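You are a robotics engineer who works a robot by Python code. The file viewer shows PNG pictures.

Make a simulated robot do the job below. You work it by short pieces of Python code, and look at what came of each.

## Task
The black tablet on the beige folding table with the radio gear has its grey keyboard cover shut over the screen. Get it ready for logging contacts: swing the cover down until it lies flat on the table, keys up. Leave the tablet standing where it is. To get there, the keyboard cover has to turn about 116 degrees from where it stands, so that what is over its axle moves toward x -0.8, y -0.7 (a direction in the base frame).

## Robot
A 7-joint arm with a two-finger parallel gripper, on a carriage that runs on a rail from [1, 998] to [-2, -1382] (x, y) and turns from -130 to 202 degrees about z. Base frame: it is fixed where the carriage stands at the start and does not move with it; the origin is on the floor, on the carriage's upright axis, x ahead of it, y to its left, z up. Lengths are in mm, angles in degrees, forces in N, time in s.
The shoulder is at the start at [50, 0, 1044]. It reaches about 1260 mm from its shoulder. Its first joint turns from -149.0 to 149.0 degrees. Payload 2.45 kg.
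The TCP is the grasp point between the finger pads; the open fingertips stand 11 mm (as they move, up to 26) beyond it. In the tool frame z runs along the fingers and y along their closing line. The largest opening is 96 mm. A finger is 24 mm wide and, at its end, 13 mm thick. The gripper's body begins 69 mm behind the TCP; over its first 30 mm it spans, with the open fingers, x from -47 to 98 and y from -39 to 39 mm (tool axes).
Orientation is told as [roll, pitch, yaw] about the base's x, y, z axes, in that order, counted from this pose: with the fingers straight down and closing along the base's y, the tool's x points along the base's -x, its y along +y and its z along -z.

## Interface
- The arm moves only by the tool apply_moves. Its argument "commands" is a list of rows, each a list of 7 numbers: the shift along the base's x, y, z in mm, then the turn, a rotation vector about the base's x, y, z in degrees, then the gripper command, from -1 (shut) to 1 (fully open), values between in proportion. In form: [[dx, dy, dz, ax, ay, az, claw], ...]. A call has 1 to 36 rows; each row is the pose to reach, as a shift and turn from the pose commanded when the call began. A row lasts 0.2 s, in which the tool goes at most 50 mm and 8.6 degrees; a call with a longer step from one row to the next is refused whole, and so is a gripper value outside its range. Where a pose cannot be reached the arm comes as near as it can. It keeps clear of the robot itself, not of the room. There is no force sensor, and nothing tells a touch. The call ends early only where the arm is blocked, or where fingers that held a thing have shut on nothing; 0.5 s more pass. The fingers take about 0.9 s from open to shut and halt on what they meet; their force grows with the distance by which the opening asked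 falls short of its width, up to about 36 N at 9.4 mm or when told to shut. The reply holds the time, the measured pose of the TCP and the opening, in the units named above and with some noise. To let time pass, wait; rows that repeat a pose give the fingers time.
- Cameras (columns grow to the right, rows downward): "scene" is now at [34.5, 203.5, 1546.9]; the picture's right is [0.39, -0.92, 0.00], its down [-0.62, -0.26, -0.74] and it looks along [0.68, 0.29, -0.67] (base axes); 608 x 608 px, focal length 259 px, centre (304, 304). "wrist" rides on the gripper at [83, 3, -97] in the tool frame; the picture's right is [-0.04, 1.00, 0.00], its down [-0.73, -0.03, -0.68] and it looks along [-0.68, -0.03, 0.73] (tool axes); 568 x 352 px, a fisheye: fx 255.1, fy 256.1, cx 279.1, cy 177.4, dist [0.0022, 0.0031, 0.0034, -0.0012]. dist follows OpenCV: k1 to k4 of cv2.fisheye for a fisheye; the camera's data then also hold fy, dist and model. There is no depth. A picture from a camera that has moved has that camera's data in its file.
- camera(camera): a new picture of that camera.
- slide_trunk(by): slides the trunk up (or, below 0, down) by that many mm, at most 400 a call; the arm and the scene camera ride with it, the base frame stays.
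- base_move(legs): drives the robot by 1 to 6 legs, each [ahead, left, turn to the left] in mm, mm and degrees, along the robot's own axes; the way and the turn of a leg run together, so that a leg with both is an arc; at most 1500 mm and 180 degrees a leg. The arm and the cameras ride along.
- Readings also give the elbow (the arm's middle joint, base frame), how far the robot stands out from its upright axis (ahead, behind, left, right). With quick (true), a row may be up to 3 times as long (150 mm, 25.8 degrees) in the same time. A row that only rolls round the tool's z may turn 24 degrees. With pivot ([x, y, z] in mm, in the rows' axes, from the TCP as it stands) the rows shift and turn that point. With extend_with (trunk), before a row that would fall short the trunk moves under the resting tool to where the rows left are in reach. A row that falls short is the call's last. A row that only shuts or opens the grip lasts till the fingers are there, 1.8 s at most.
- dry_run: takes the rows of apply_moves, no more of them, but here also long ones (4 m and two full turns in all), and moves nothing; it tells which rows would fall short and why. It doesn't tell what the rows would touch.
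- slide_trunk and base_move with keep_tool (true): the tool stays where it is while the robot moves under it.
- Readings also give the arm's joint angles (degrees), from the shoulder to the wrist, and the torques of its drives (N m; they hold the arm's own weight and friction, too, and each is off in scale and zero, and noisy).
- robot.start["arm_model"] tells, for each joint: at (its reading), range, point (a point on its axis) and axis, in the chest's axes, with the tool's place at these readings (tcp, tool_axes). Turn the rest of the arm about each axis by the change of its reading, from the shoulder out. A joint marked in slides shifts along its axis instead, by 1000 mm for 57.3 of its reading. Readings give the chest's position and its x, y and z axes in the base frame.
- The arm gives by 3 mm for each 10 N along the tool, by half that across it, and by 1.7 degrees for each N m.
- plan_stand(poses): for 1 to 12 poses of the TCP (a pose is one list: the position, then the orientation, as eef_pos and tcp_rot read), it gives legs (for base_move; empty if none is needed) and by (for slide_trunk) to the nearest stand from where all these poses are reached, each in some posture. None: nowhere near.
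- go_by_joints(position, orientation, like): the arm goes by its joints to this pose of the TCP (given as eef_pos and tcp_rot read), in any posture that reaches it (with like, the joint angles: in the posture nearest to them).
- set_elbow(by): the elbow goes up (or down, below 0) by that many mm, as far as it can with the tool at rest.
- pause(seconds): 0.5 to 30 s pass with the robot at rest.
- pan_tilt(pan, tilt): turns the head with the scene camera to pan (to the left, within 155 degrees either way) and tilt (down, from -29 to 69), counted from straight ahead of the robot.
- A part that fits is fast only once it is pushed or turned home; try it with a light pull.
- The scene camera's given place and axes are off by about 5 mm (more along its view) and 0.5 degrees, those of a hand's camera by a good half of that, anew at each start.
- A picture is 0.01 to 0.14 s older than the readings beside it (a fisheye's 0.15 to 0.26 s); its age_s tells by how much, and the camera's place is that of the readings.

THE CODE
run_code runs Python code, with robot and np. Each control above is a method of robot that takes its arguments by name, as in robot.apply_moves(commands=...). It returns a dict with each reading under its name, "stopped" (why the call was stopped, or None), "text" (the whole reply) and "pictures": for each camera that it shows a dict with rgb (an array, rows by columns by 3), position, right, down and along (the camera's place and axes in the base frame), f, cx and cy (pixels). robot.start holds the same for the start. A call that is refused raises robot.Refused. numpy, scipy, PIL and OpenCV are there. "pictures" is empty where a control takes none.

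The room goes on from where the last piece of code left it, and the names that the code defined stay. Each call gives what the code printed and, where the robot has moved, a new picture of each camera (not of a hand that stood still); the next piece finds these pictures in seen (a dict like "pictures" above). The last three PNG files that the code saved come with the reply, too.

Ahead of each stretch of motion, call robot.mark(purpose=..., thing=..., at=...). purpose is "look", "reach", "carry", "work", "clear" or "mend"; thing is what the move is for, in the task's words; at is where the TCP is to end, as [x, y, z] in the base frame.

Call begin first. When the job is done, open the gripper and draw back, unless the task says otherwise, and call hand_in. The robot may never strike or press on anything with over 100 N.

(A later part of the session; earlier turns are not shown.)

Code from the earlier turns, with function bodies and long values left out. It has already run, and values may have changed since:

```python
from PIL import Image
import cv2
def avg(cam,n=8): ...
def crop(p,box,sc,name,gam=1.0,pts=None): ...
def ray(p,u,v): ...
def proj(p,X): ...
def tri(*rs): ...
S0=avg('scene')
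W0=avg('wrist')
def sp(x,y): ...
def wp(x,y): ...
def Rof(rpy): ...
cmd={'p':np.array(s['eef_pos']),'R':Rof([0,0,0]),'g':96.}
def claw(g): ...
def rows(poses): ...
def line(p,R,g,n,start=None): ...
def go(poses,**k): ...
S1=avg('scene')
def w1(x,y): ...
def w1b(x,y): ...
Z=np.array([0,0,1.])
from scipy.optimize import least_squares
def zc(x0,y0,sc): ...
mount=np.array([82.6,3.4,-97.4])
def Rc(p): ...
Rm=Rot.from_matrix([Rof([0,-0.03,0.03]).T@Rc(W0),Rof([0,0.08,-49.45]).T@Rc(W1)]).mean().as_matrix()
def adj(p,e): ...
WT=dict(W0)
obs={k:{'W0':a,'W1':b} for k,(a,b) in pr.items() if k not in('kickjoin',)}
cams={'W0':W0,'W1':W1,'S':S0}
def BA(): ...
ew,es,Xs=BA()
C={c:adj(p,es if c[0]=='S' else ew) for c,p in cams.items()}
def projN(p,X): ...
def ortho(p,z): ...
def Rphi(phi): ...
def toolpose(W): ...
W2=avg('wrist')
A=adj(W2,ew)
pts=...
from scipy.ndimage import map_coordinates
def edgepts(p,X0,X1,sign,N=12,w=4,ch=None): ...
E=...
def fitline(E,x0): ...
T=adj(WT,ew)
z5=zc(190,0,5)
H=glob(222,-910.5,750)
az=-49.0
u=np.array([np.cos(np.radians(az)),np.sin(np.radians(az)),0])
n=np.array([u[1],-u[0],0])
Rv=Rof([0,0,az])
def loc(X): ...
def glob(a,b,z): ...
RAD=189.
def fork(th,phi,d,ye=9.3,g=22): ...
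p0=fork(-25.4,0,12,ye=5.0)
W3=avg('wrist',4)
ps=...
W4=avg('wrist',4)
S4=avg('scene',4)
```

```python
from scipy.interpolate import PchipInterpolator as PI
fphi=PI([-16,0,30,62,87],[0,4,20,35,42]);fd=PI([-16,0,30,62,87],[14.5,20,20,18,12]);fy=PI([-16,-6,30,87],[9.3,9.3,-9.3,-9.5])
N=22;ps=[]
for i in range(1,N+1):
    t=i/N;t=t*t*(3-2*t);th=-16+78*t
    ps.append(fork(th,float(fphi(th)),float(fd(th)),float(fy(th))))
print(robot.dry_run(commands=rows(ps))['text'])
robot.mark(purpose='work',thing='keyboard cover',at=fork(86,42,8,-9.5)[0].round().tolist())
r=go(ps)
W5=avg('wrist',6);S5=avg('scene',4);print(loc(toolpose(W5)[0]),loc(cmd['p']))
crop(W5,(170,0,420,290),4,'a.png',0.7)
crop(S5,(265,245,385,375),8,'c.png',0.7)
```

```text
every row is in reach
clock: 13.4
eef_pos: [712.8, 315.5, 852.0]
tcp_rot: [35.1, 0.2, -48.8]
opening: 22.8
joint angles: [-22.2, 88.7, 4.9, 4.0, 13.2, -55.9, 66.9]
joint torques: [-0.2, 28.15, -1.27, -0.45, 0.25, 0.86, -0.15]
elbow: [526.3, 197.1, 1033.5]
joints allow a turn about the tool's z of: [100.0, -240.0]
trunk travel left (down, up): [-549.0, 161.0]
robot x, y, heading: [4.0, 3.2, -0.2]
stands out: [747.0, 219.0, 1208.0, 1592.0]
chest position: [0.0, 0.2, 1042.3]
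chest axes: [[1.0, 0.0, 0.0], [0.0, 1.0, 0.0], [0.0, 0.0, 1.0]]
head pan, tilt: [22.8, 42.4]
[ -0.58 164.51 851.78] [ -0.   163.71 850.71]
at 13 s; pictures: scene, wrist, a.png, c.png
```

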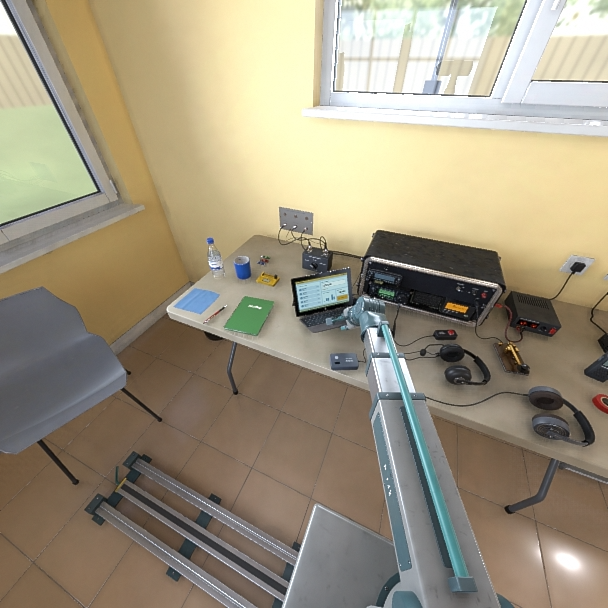

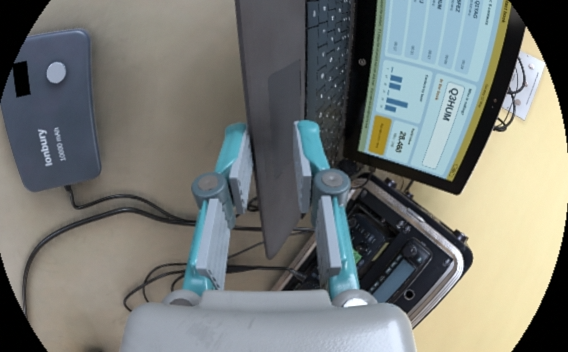

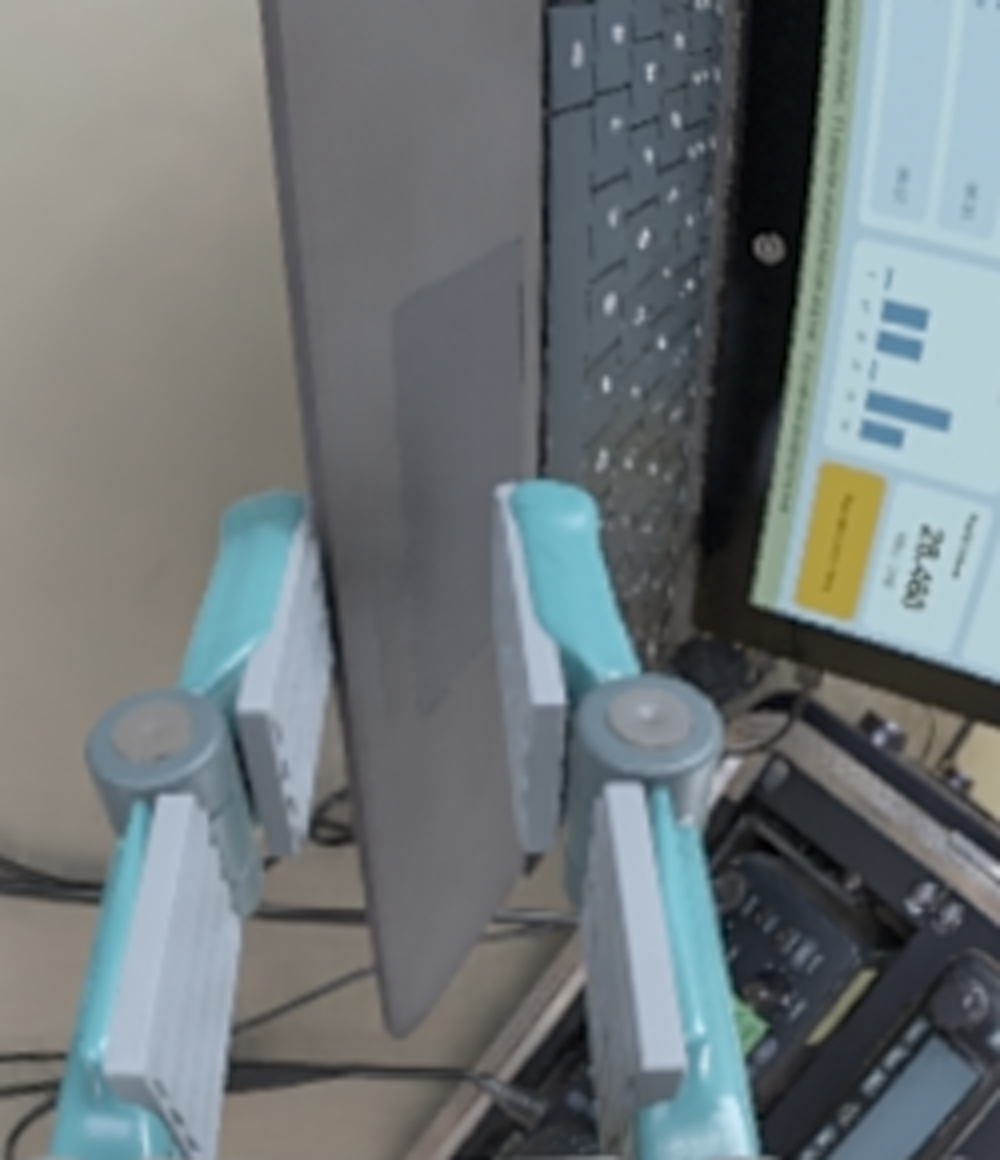

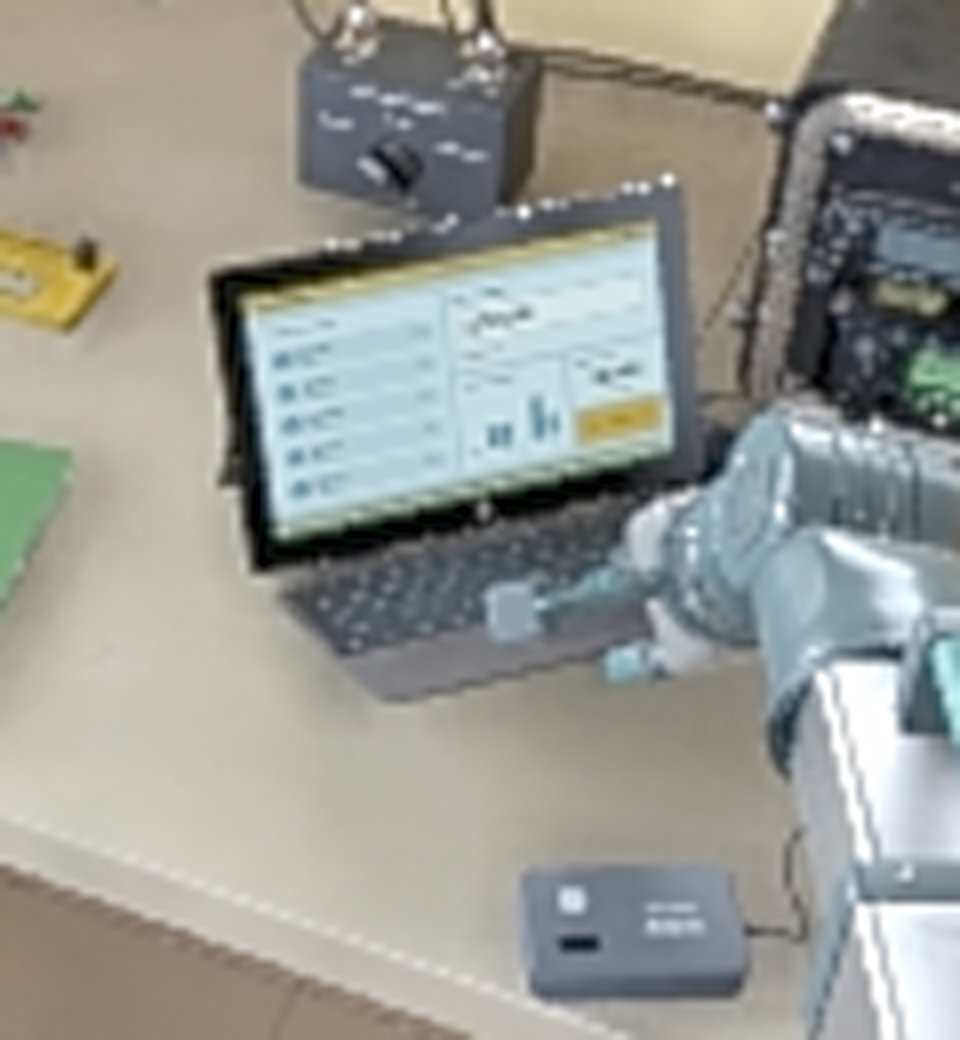

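```python
def blob(p,c,r,thr=None):
    g=np.asarray(p['rgb'],float).mean(2);x0,y0=int(round(c[0])),int(round(c[1]))
    a=g[y0-r:y0+r+1,x0-r:x0+r+1];t=(np.percentile(a,97)+np.percentile(a,30))/2
    w=np.clip((a-t)/20+.5,0,1);yy,xx=np.mgrid[-r:r+1,-r:r+1];w*= (xx**2+yy**2<=r*r)
    return (x0+(w*xx).sum()/w.sum(),y0+(w*yy).sum()/w.sum())
cams.update({'W2':W2,'W4':W4,'W5':W5})
obs['btn'].update({'W2':blob(W2,(49,57),6),'W4':blob(W4,(51,53),7),'W5':blob(W5,(56,72),15)})
print(obs['btn'])
ew2,es2,Xs=BA()
C={c:adj(p,es2 if c[0]=='S' else ew2) for c,p in cams.items()}
def ortho(p,z):
    U,N=np.meshgrid(np.arange(-110,250,.6),np.arange(-20,340,.6))
    X=glob(0,0,0)+U[...,None]*u+N[...,None]*n+z*Z
    a,b=projN(p,X)
    return cv2.remap(np.asarray(p['rgb'],np.float32),a.astype(np.float32),b.astype(np.float32),cv2.INTER_CUBIC)
ims=[]
for z in (742,747,752):
    a=ortho(C['W5'],z).mean(2);b=ortho(C['W4'],z).mean(2)
    ims.append(np.clip(np.dstack([a,b,b])*1.4,0,255).astype(np.uint8))
Image.fromarray(np.hstack(ims)).save('a.png')
T=adj(WT,ew2);z4=zc(170,0,4)
for q in (z4(260,3),z4(288,250),z4(310,450),z4(375,940)):
    o,d=ray(T,*q);print('edge on pad plane',o+d*(-11.6-o[1])/d[1])
o,d=ray(T,*z4(397,1050));print('corner',o+d*(-128-o[0])/d[0])
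```

```text
{'W0': (129.8, 130.2), 'W1': (110.33333333333333, 110.66666666666667), 'S': (336.125, 357.125), 'W2': (np.float64(48.65169273972297), np.float64(56.50448806221314)), 'W4': (np.float64(50.62176291129265), np.float64(53.56467155107168)), 'W5': (np.float64(55.7057406688829), np.float64(71.91531525638861))}
[ 2.56 -1.37  6.97  0.31  0.33 -0.1   0.76 -1.63 -9.28 -0.    0.43 -0.39
 42.68 11.44  1.17 10.58 23.81] 1.0742144686403197
kick [814.69 581.67 747.5 ] [-134.45  -87.93  747.5 ]
hL [765.38 499.99 752.61] [-105.15    2.86  752.61]
BLouter [755.93 524.45 769.33] [-129.81   -6.06  769.33]
TLinner [816.61 570.27 922.07] [-124.58  -81.9   922.07]
TLouter [815.11 567.02 924.27] [-123.11  -78.65  924.27]
tabTLback [815.06 586.27 901.21] [-137.67  -91.23  901.21]
tabTLfront [808.75 581.51 904.89] [-138.22  -83.35  904.89]
tabBL [754.79 533.7  751.58] [-137.54  -11.26  751.58]
hR [900.08 344.45 754.51] [100.61   3.25 754.51]
BR [923.67 327.92 770.82] [128.56  -3.71 770.82]
btn [606.3  305.09 768.01] [-62.42 250.79 768.01]
disp [585.12 295.84 767.34] [-69.34 272.85 767.34]
ylcd [928.49 777.98 755.71] [-207.94 -302.61  755.71]
ydot [921.74 734.34 757.72] [-179.44 -268.89  757.72]
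nb1 [799.63 664.32 757.4 ] [-206.71 -130.79  757.4 ]
nb2 [593.09 636.42 756.11] [-321.14   43.39  756.11]
logo [728.31 725.37 763.43] [-299.57 -117.02  763.43]
c1 [ 595.21 1074.04  747.77] [-650.03 -245.32  747.77]
c2 [604.61 927.91 747.73] [-533.58 -156.55  747.73]
c3 [750.58 933.53 747.64] [-442.06 -270.39  747.64]
c4 [ 741.73 1079.56  747.73] [-558.07 -359.52  747.73]
red [904.9  -81.9  772.29] [425.54 279.32 772.29]
knob [1104.79  586.62  785.53] [  52.14 -310.12  785.53]
usbr [1100.9   886.51  745.72] [-176.74 -503.93  745.72]
foot1 [640.06 913.84  24.75] [-499.7  -174.06   24.75]
foot2 [ 651.18 -624.62   -6.12] [668.69 826.87  -6.12]
edge on pad plane [ 74.64 -11.6   17.5 ]
edge on pad plane [ 46.4  -11.6   20.52]
edge on pad plane [ 20.55 -11.6   20.69]
edge on pad plane [-83.96 -11.6   22.16]
corner [-128.    -10.24   21.94]
at 13 s; pictures: a.png
```

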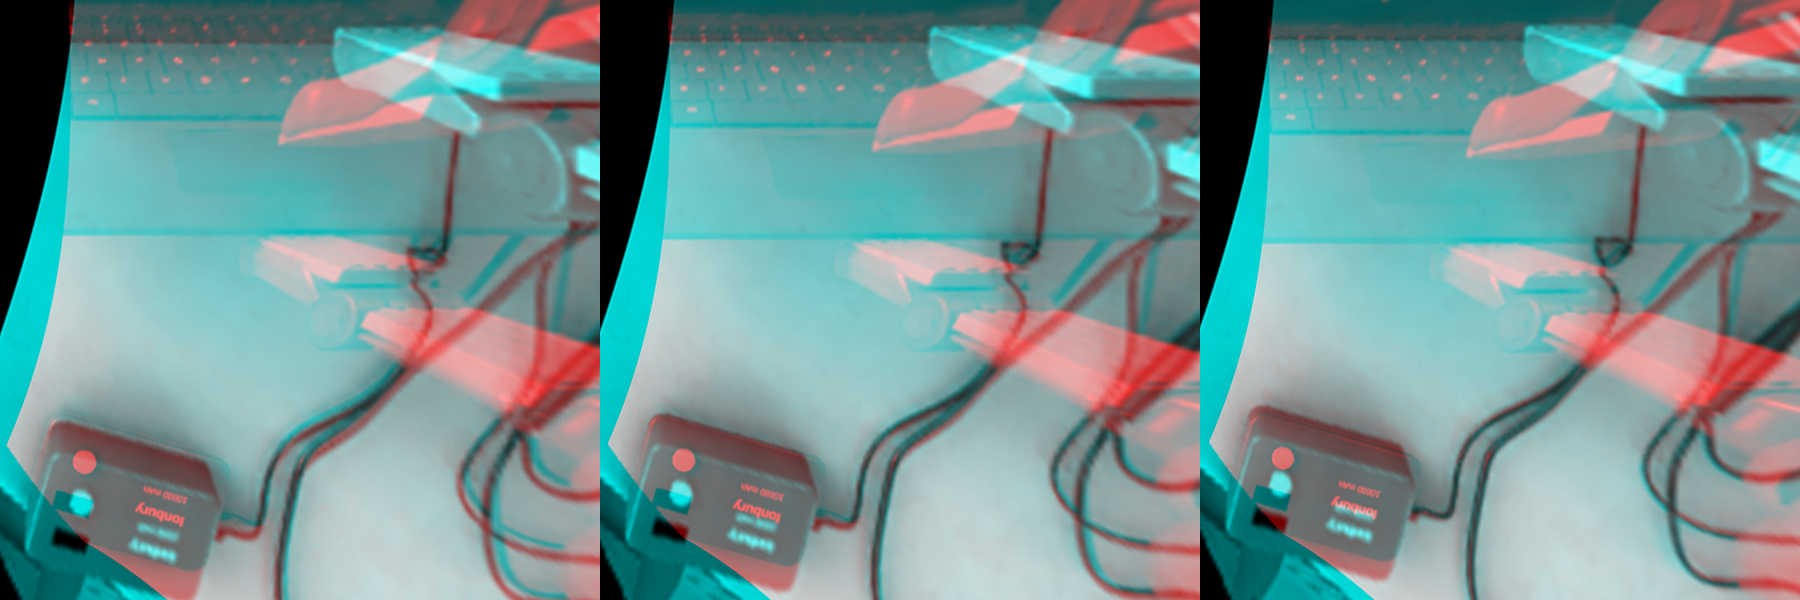

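```python
pa=cmd['p'].copy();Ra=cmd['R'];a0=np.radians(66.6);a1=np.radians(88.0);ps=[];N=10
for i in range(1,N+1):
    t=i/N;t=t*t*(3-2*t);a=a0+(a1-a0)*t;Rr=182.2-0.9*t
    ps.append((pa+(Rr*np.sin(a)-182.2*np.sin(a0))*n+(Rr*np.cos(a)-182.2*np.cos(a0))*Z,Ra,22))
robot.mark(purpose='work',thing='keyboard cover',at=ps[-1][0].round().tolist())
r=go(ps)
W6=avg('wrist',6);S6=avg('scene',4);print(loc(toolpose(W6)[0]),loc(cmd['p']))
crop(W6,(170,0,420,290),4,'a.png',0.7)
crop(S6,(265,245,385,375),8,'c.png',0.7)
```

```text
clock: 15.6
eef_pos: [702.4, 304.7, 787.3]
tcp_rot: [35.0, 0.1, -48.7]
opening: 22.9
joint angles: [-21.7, 82.5, 4.7, 3.8, 14.6, -50.0, 64.4]
joint torques: [-1.11, 27.08, -4.3, -2.76, 0.32, 1.09, 0.15]
elbow: [515.8, 188.8, 977.4]
joints allow a turn about the tool's z of: [100.0, -230.0]
trunk travel left (down, up): [-549.0, 161.0]
robot x, y, heading: [4.0, 3.2, -0.2]
stands out: [737.0, 219.0, 1208.0, 1592.0]
chest position: [0.0, 0.1, 1042.4]
chest axes: [[1.0, 0.0, 0.0], [0.0, 1.0, 0.0001], [0.0, -0.0001, 1.0]]
head pan, tilt: [22.8, 42.4]
[  0.58 177.96 786.55] [  0.   177.69 784.68]
at 16 s; pictures: scene, wrist, a.png, c.png
```

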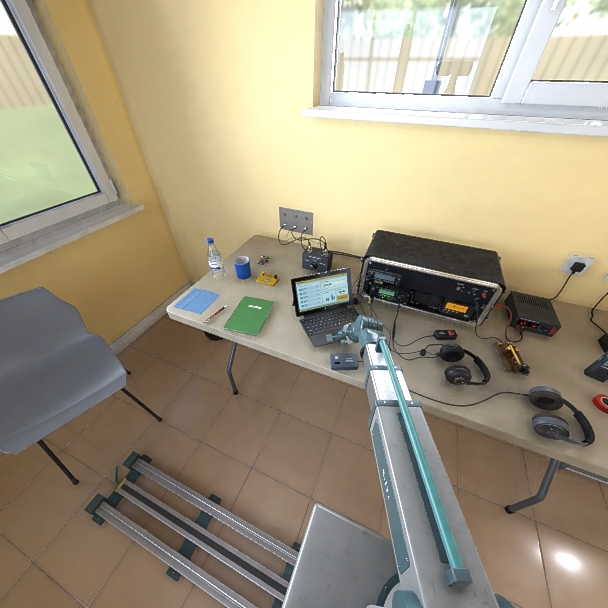

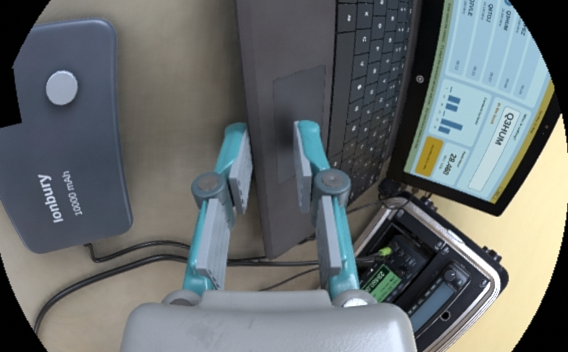

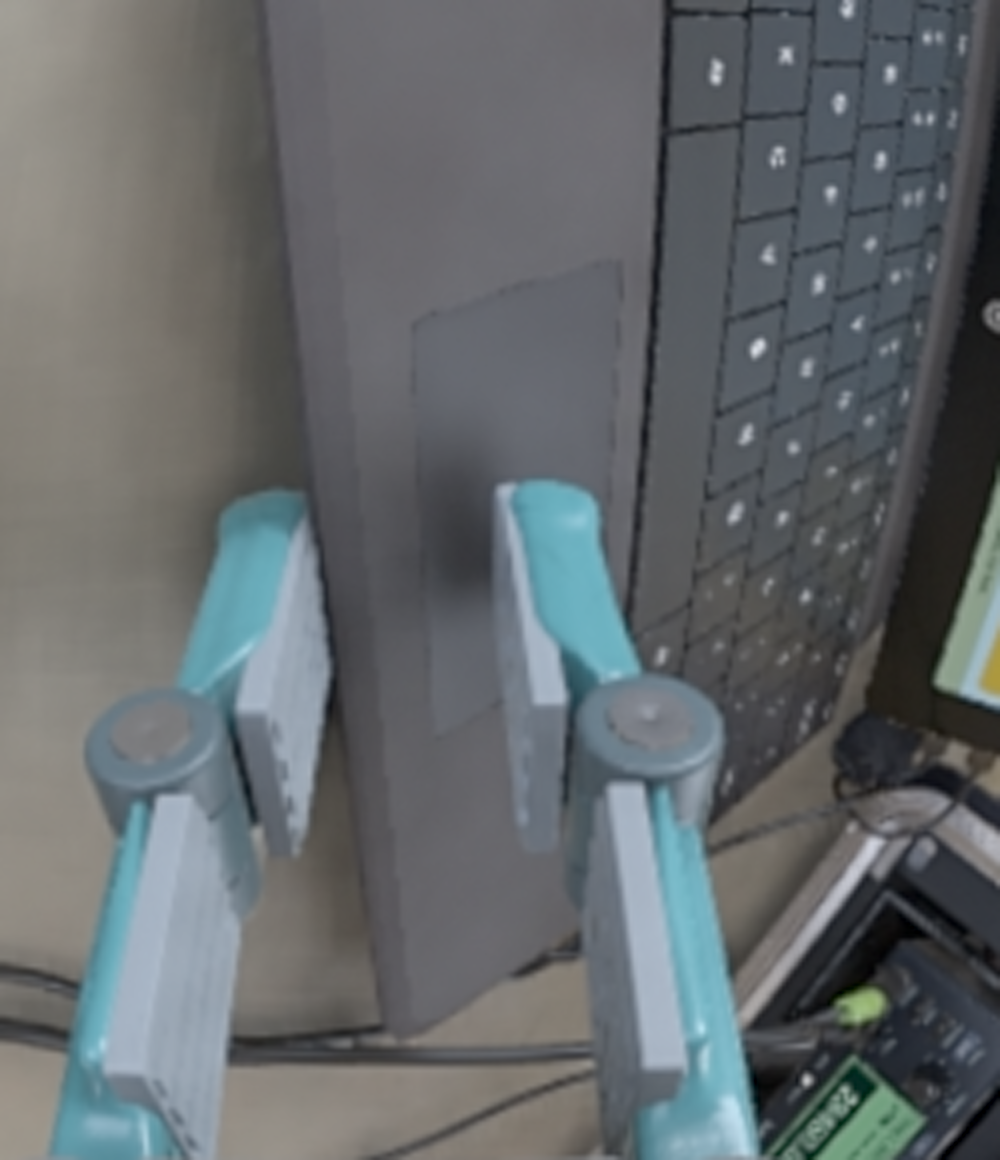

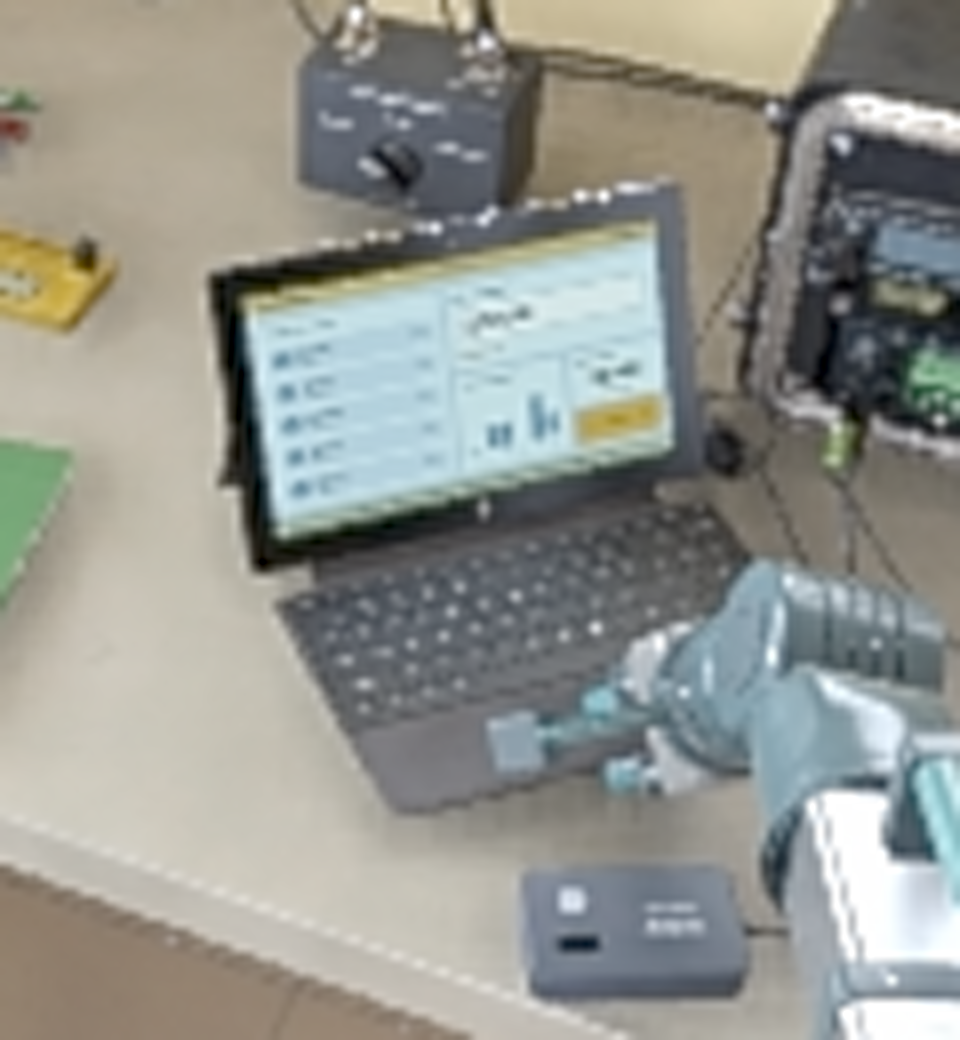

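```python
pa=cmd['p'].copy();Ra=cmd['R']
way=[(0.8,-0.3,22),(2.2,-0.6,22),(4,-0.6,22),(6.5,-0.3,22),(10,1.5,22),(14,8,22),(19,22,22),(25,44,30),(31,72,48),(37,100,66),(42,124,84),(45,141,96),(46,148,96)]
ps=[(pa+a*n+b*Z,Ra,g) for a,b,g in way]
print(robot.dry_run(commands=rows(ps))['text'])
robot.mark(purpose='clear',thing='keyboard cover',at=ps[-1][0].round().tolist())
r=go(ps)
W7=avg('wrist',6);S7=avg('scene',6);print(loc(toolpose(W7)[0]))
crop(W7,(0,0,568,352),3,'a.png',0.7)
crop(S7,(265,245,385,375),8,'c.png',0.7)
```

```text
every row is in reach
clock: 18.7
eef_pos: [668.1, 274.9, 933.5]
tcp_rot: [34.9, 0.2, -48.9]
opening: 95.8
joint angles: [-20.1, 96.9, 3.4, 2.5, 13.3, -64.5, 66.8]
joint torques: [-0.73, 25.04, 6.66, 5.81, 0.31, 0.7, -0.01]
elbow: [483.7, 158.6, 1099.8]
joints allow a turn about the tool's z of: [100.0, -240.0]
trunk travel left (down, up): [-549.0, 161.0]
robot x, y, heading: [4.0, 3.2, -0.2]
stands out: [718.0, 218.0, 1208.0, 1592.0]
chest position: [0.0, 0.2, 1042.3]
chest axes: [[1.0, 0.0, 0.0], [0.0, 1.0, 0.0], [0.0, 0.0, 1.0]]
head pan, tilt: [22.8, 42.4]
[  0.21 224.12 934.11]
at 19 s; pictures: scene, wrist, a.png, c.png
```

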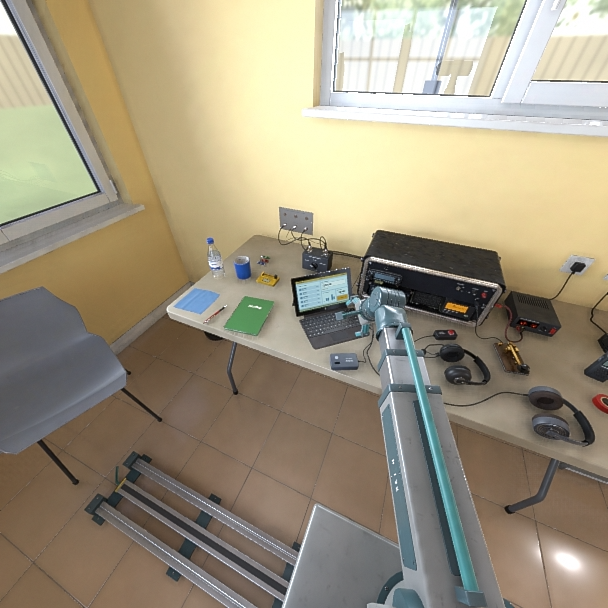

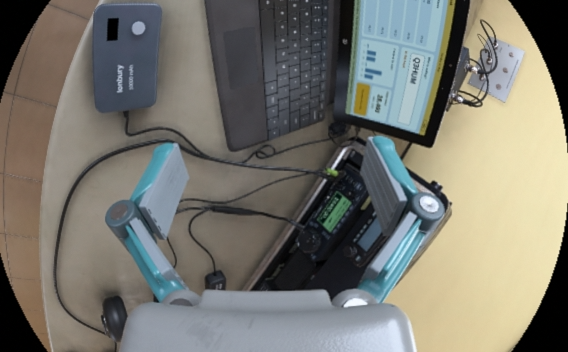

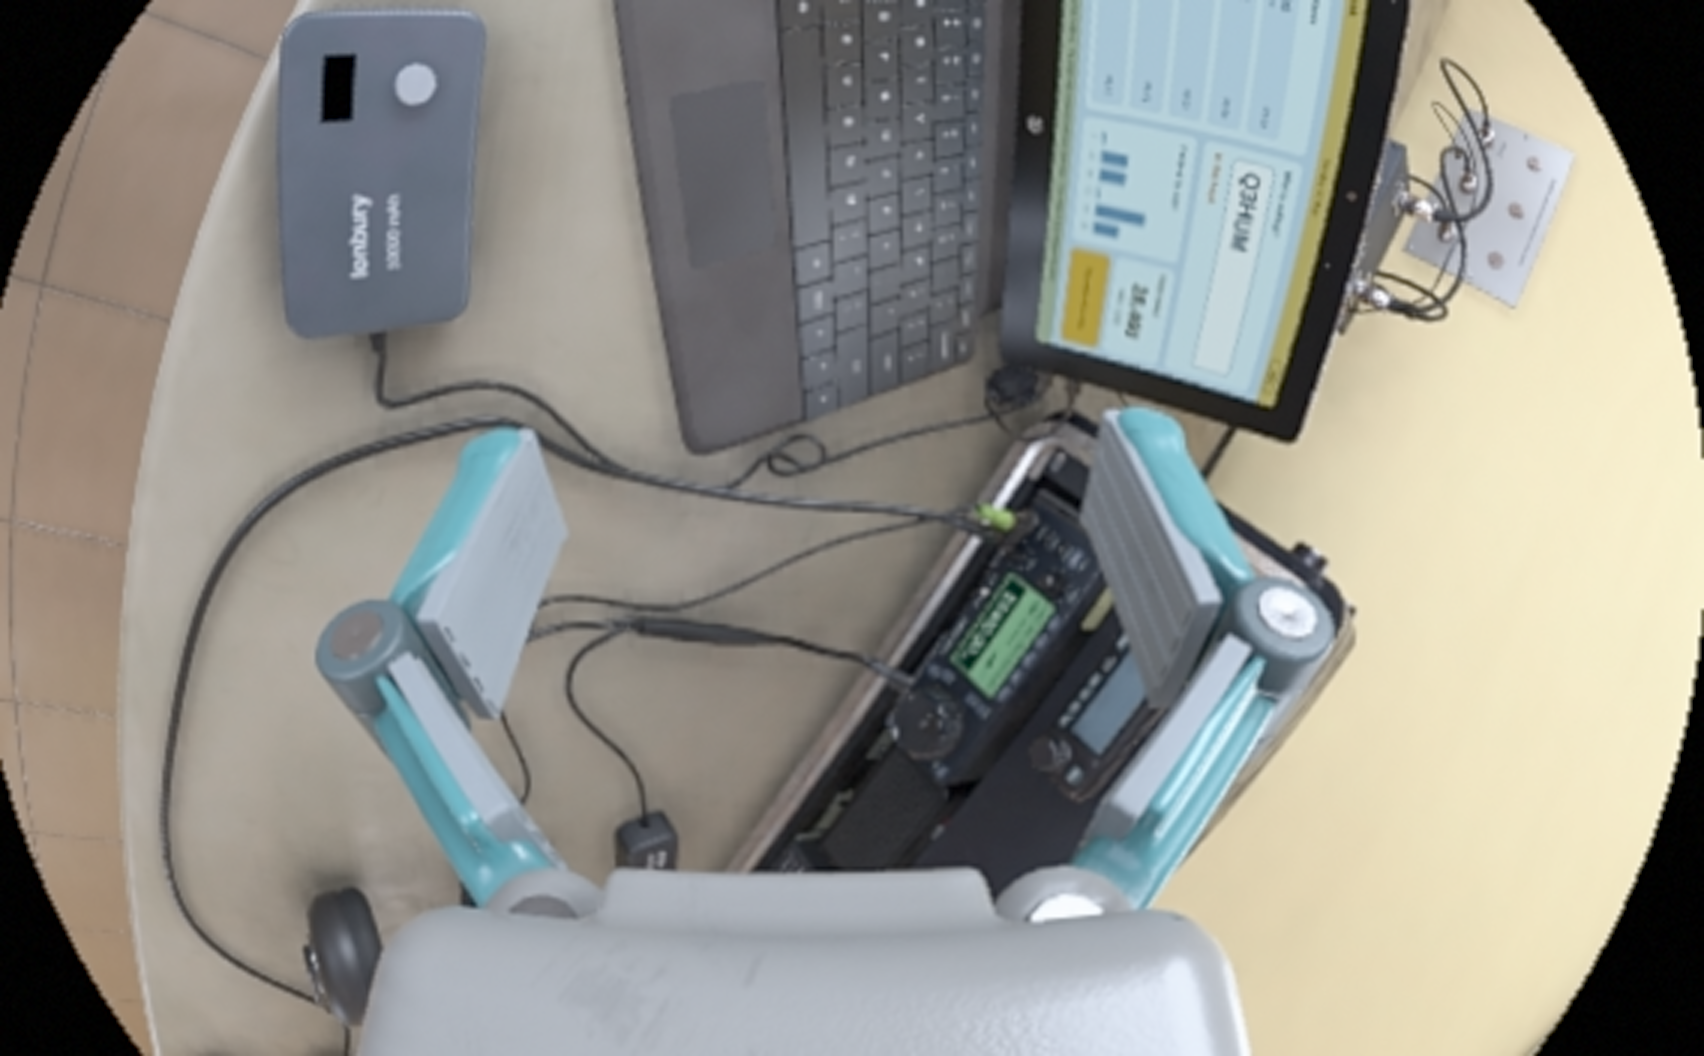

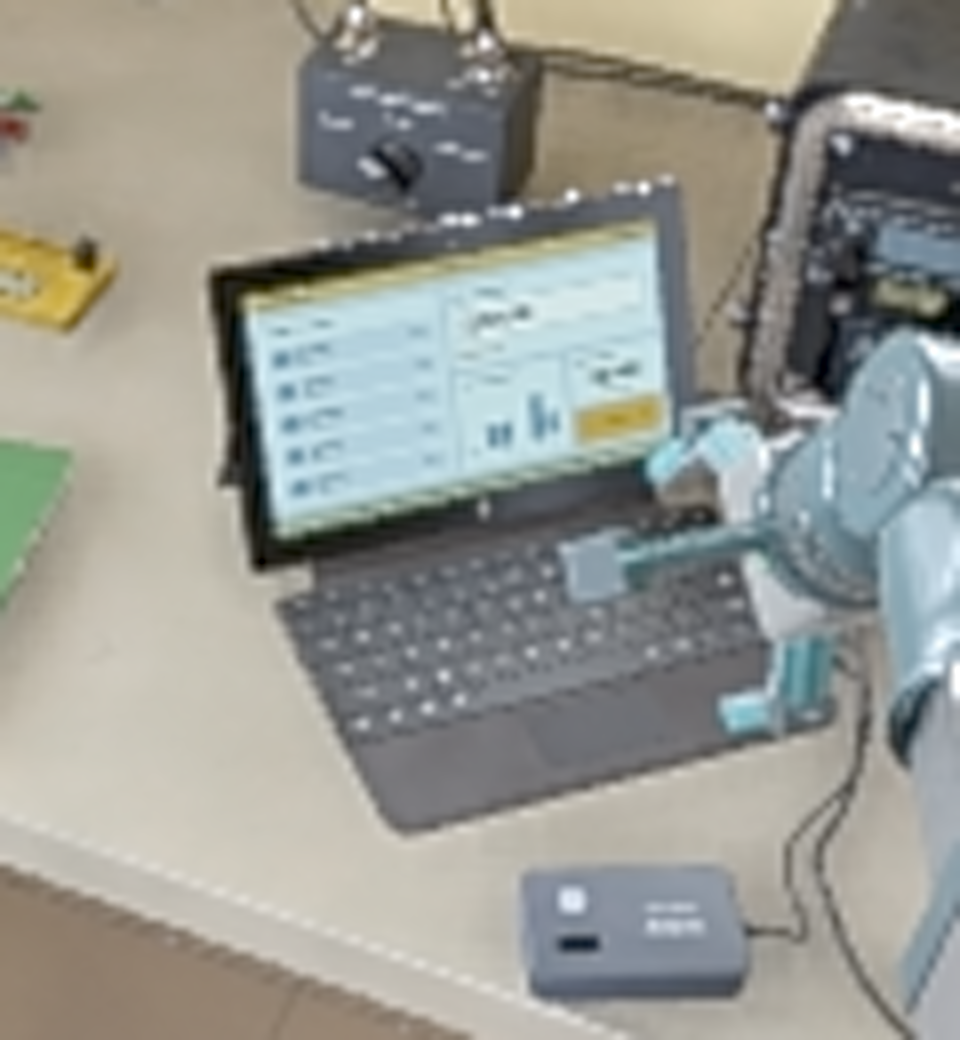

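```python
A=adj(W7,ew2);B=adj(S7,es2);B6=adj(S6,es2)
def onarc(p,q,R=182.2):
    o,d=ray(p,*q);o2=np.array([loc(o)[1]+5.4,o[2]-755.8]);d2=np.array([d@n,d[2]])
    ts=np.roots([d2@d2,2*o2@d2,o2@o2-R*R]).real;Xs_=[o+t*d for t in ts]
    return loc(min(Xs_,key=lambda X:abs(loc(X)[1]-177)+abs(X[2]-750)))
for nm,p,z,ab in(('scene before release',B6,763,(-115,-40)),('scene now',B,749,(-115,-40)),('wrist now',A,749,(-60,100))):
    best=None
    for sg in (1,-1):
        e=edgepts(p,glob(ab[0],177,z),glob(ab[1],177,z),sg,N=10,w=3)
        zz=np.array([onarc(p,q)[2] for q in e]);print(nm,sg,zz.mean().round(1),zz.std().round(1))
def shift(box):
    a=S0['rgb'].mean(2)[box[1]:box[3],box[0]:box[2]];return np.abs(a-S7['rgb'].mean(2)[box[1]:box[3],box[0]:box[2]]).mean()
a=S1['rgb'].mean(2);b=S7['rgb'].mean(2);c=S0['rgb'].mean(2)
crop({'rgb':np.dstack([c,b,b])},(260,235,400,385),7,'a.png',0.8)
crop(W7,(190,0,470,170),5,'b.png',0.8,[proj(A,glob(x,177,748)) for x in(-60,0,60,115)]+[proj(A,glob(x,-84,905)) for x in(-60,0,60,130)])
```

```text
scene before release 1 768.1 4.2
scene before release -1 757.0 1.5
scene now 1 746.4 10.7
scene now -1 743.8 0.6
wrist now 1 752.3 1.2
wrist now -1 745.0 0.8
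at 19 s; pictures: a.png, b.png
```

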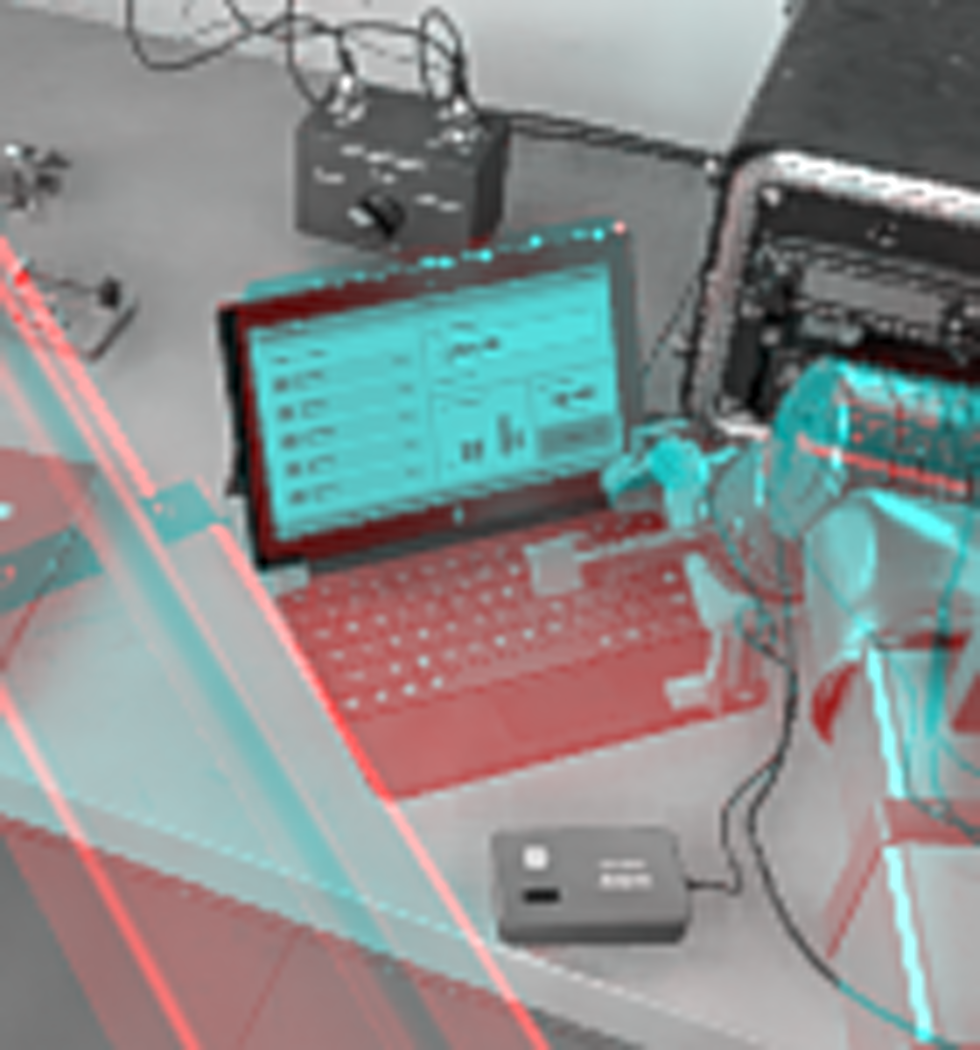

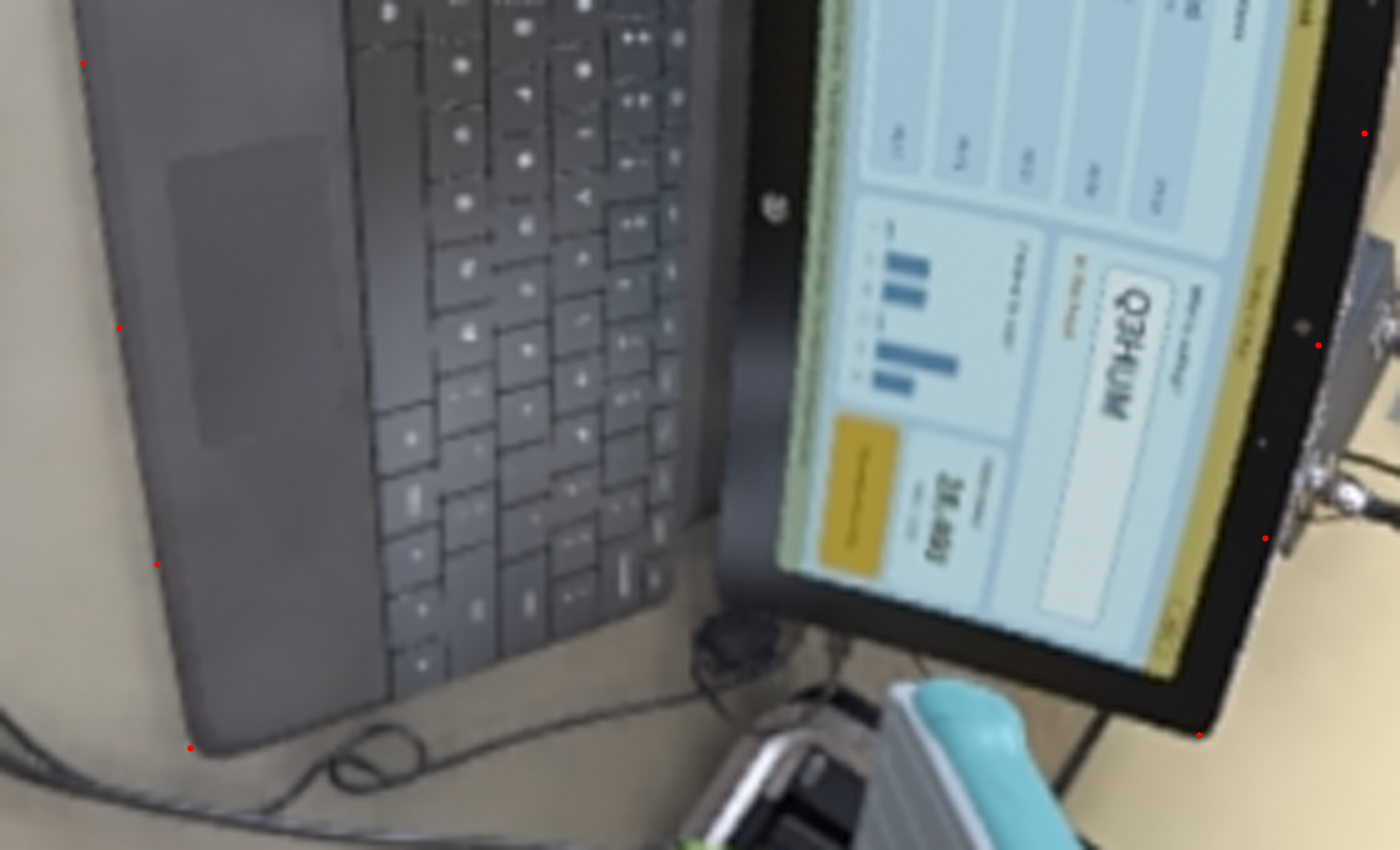

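Request:
hand_in()

```text
Handed in.
```

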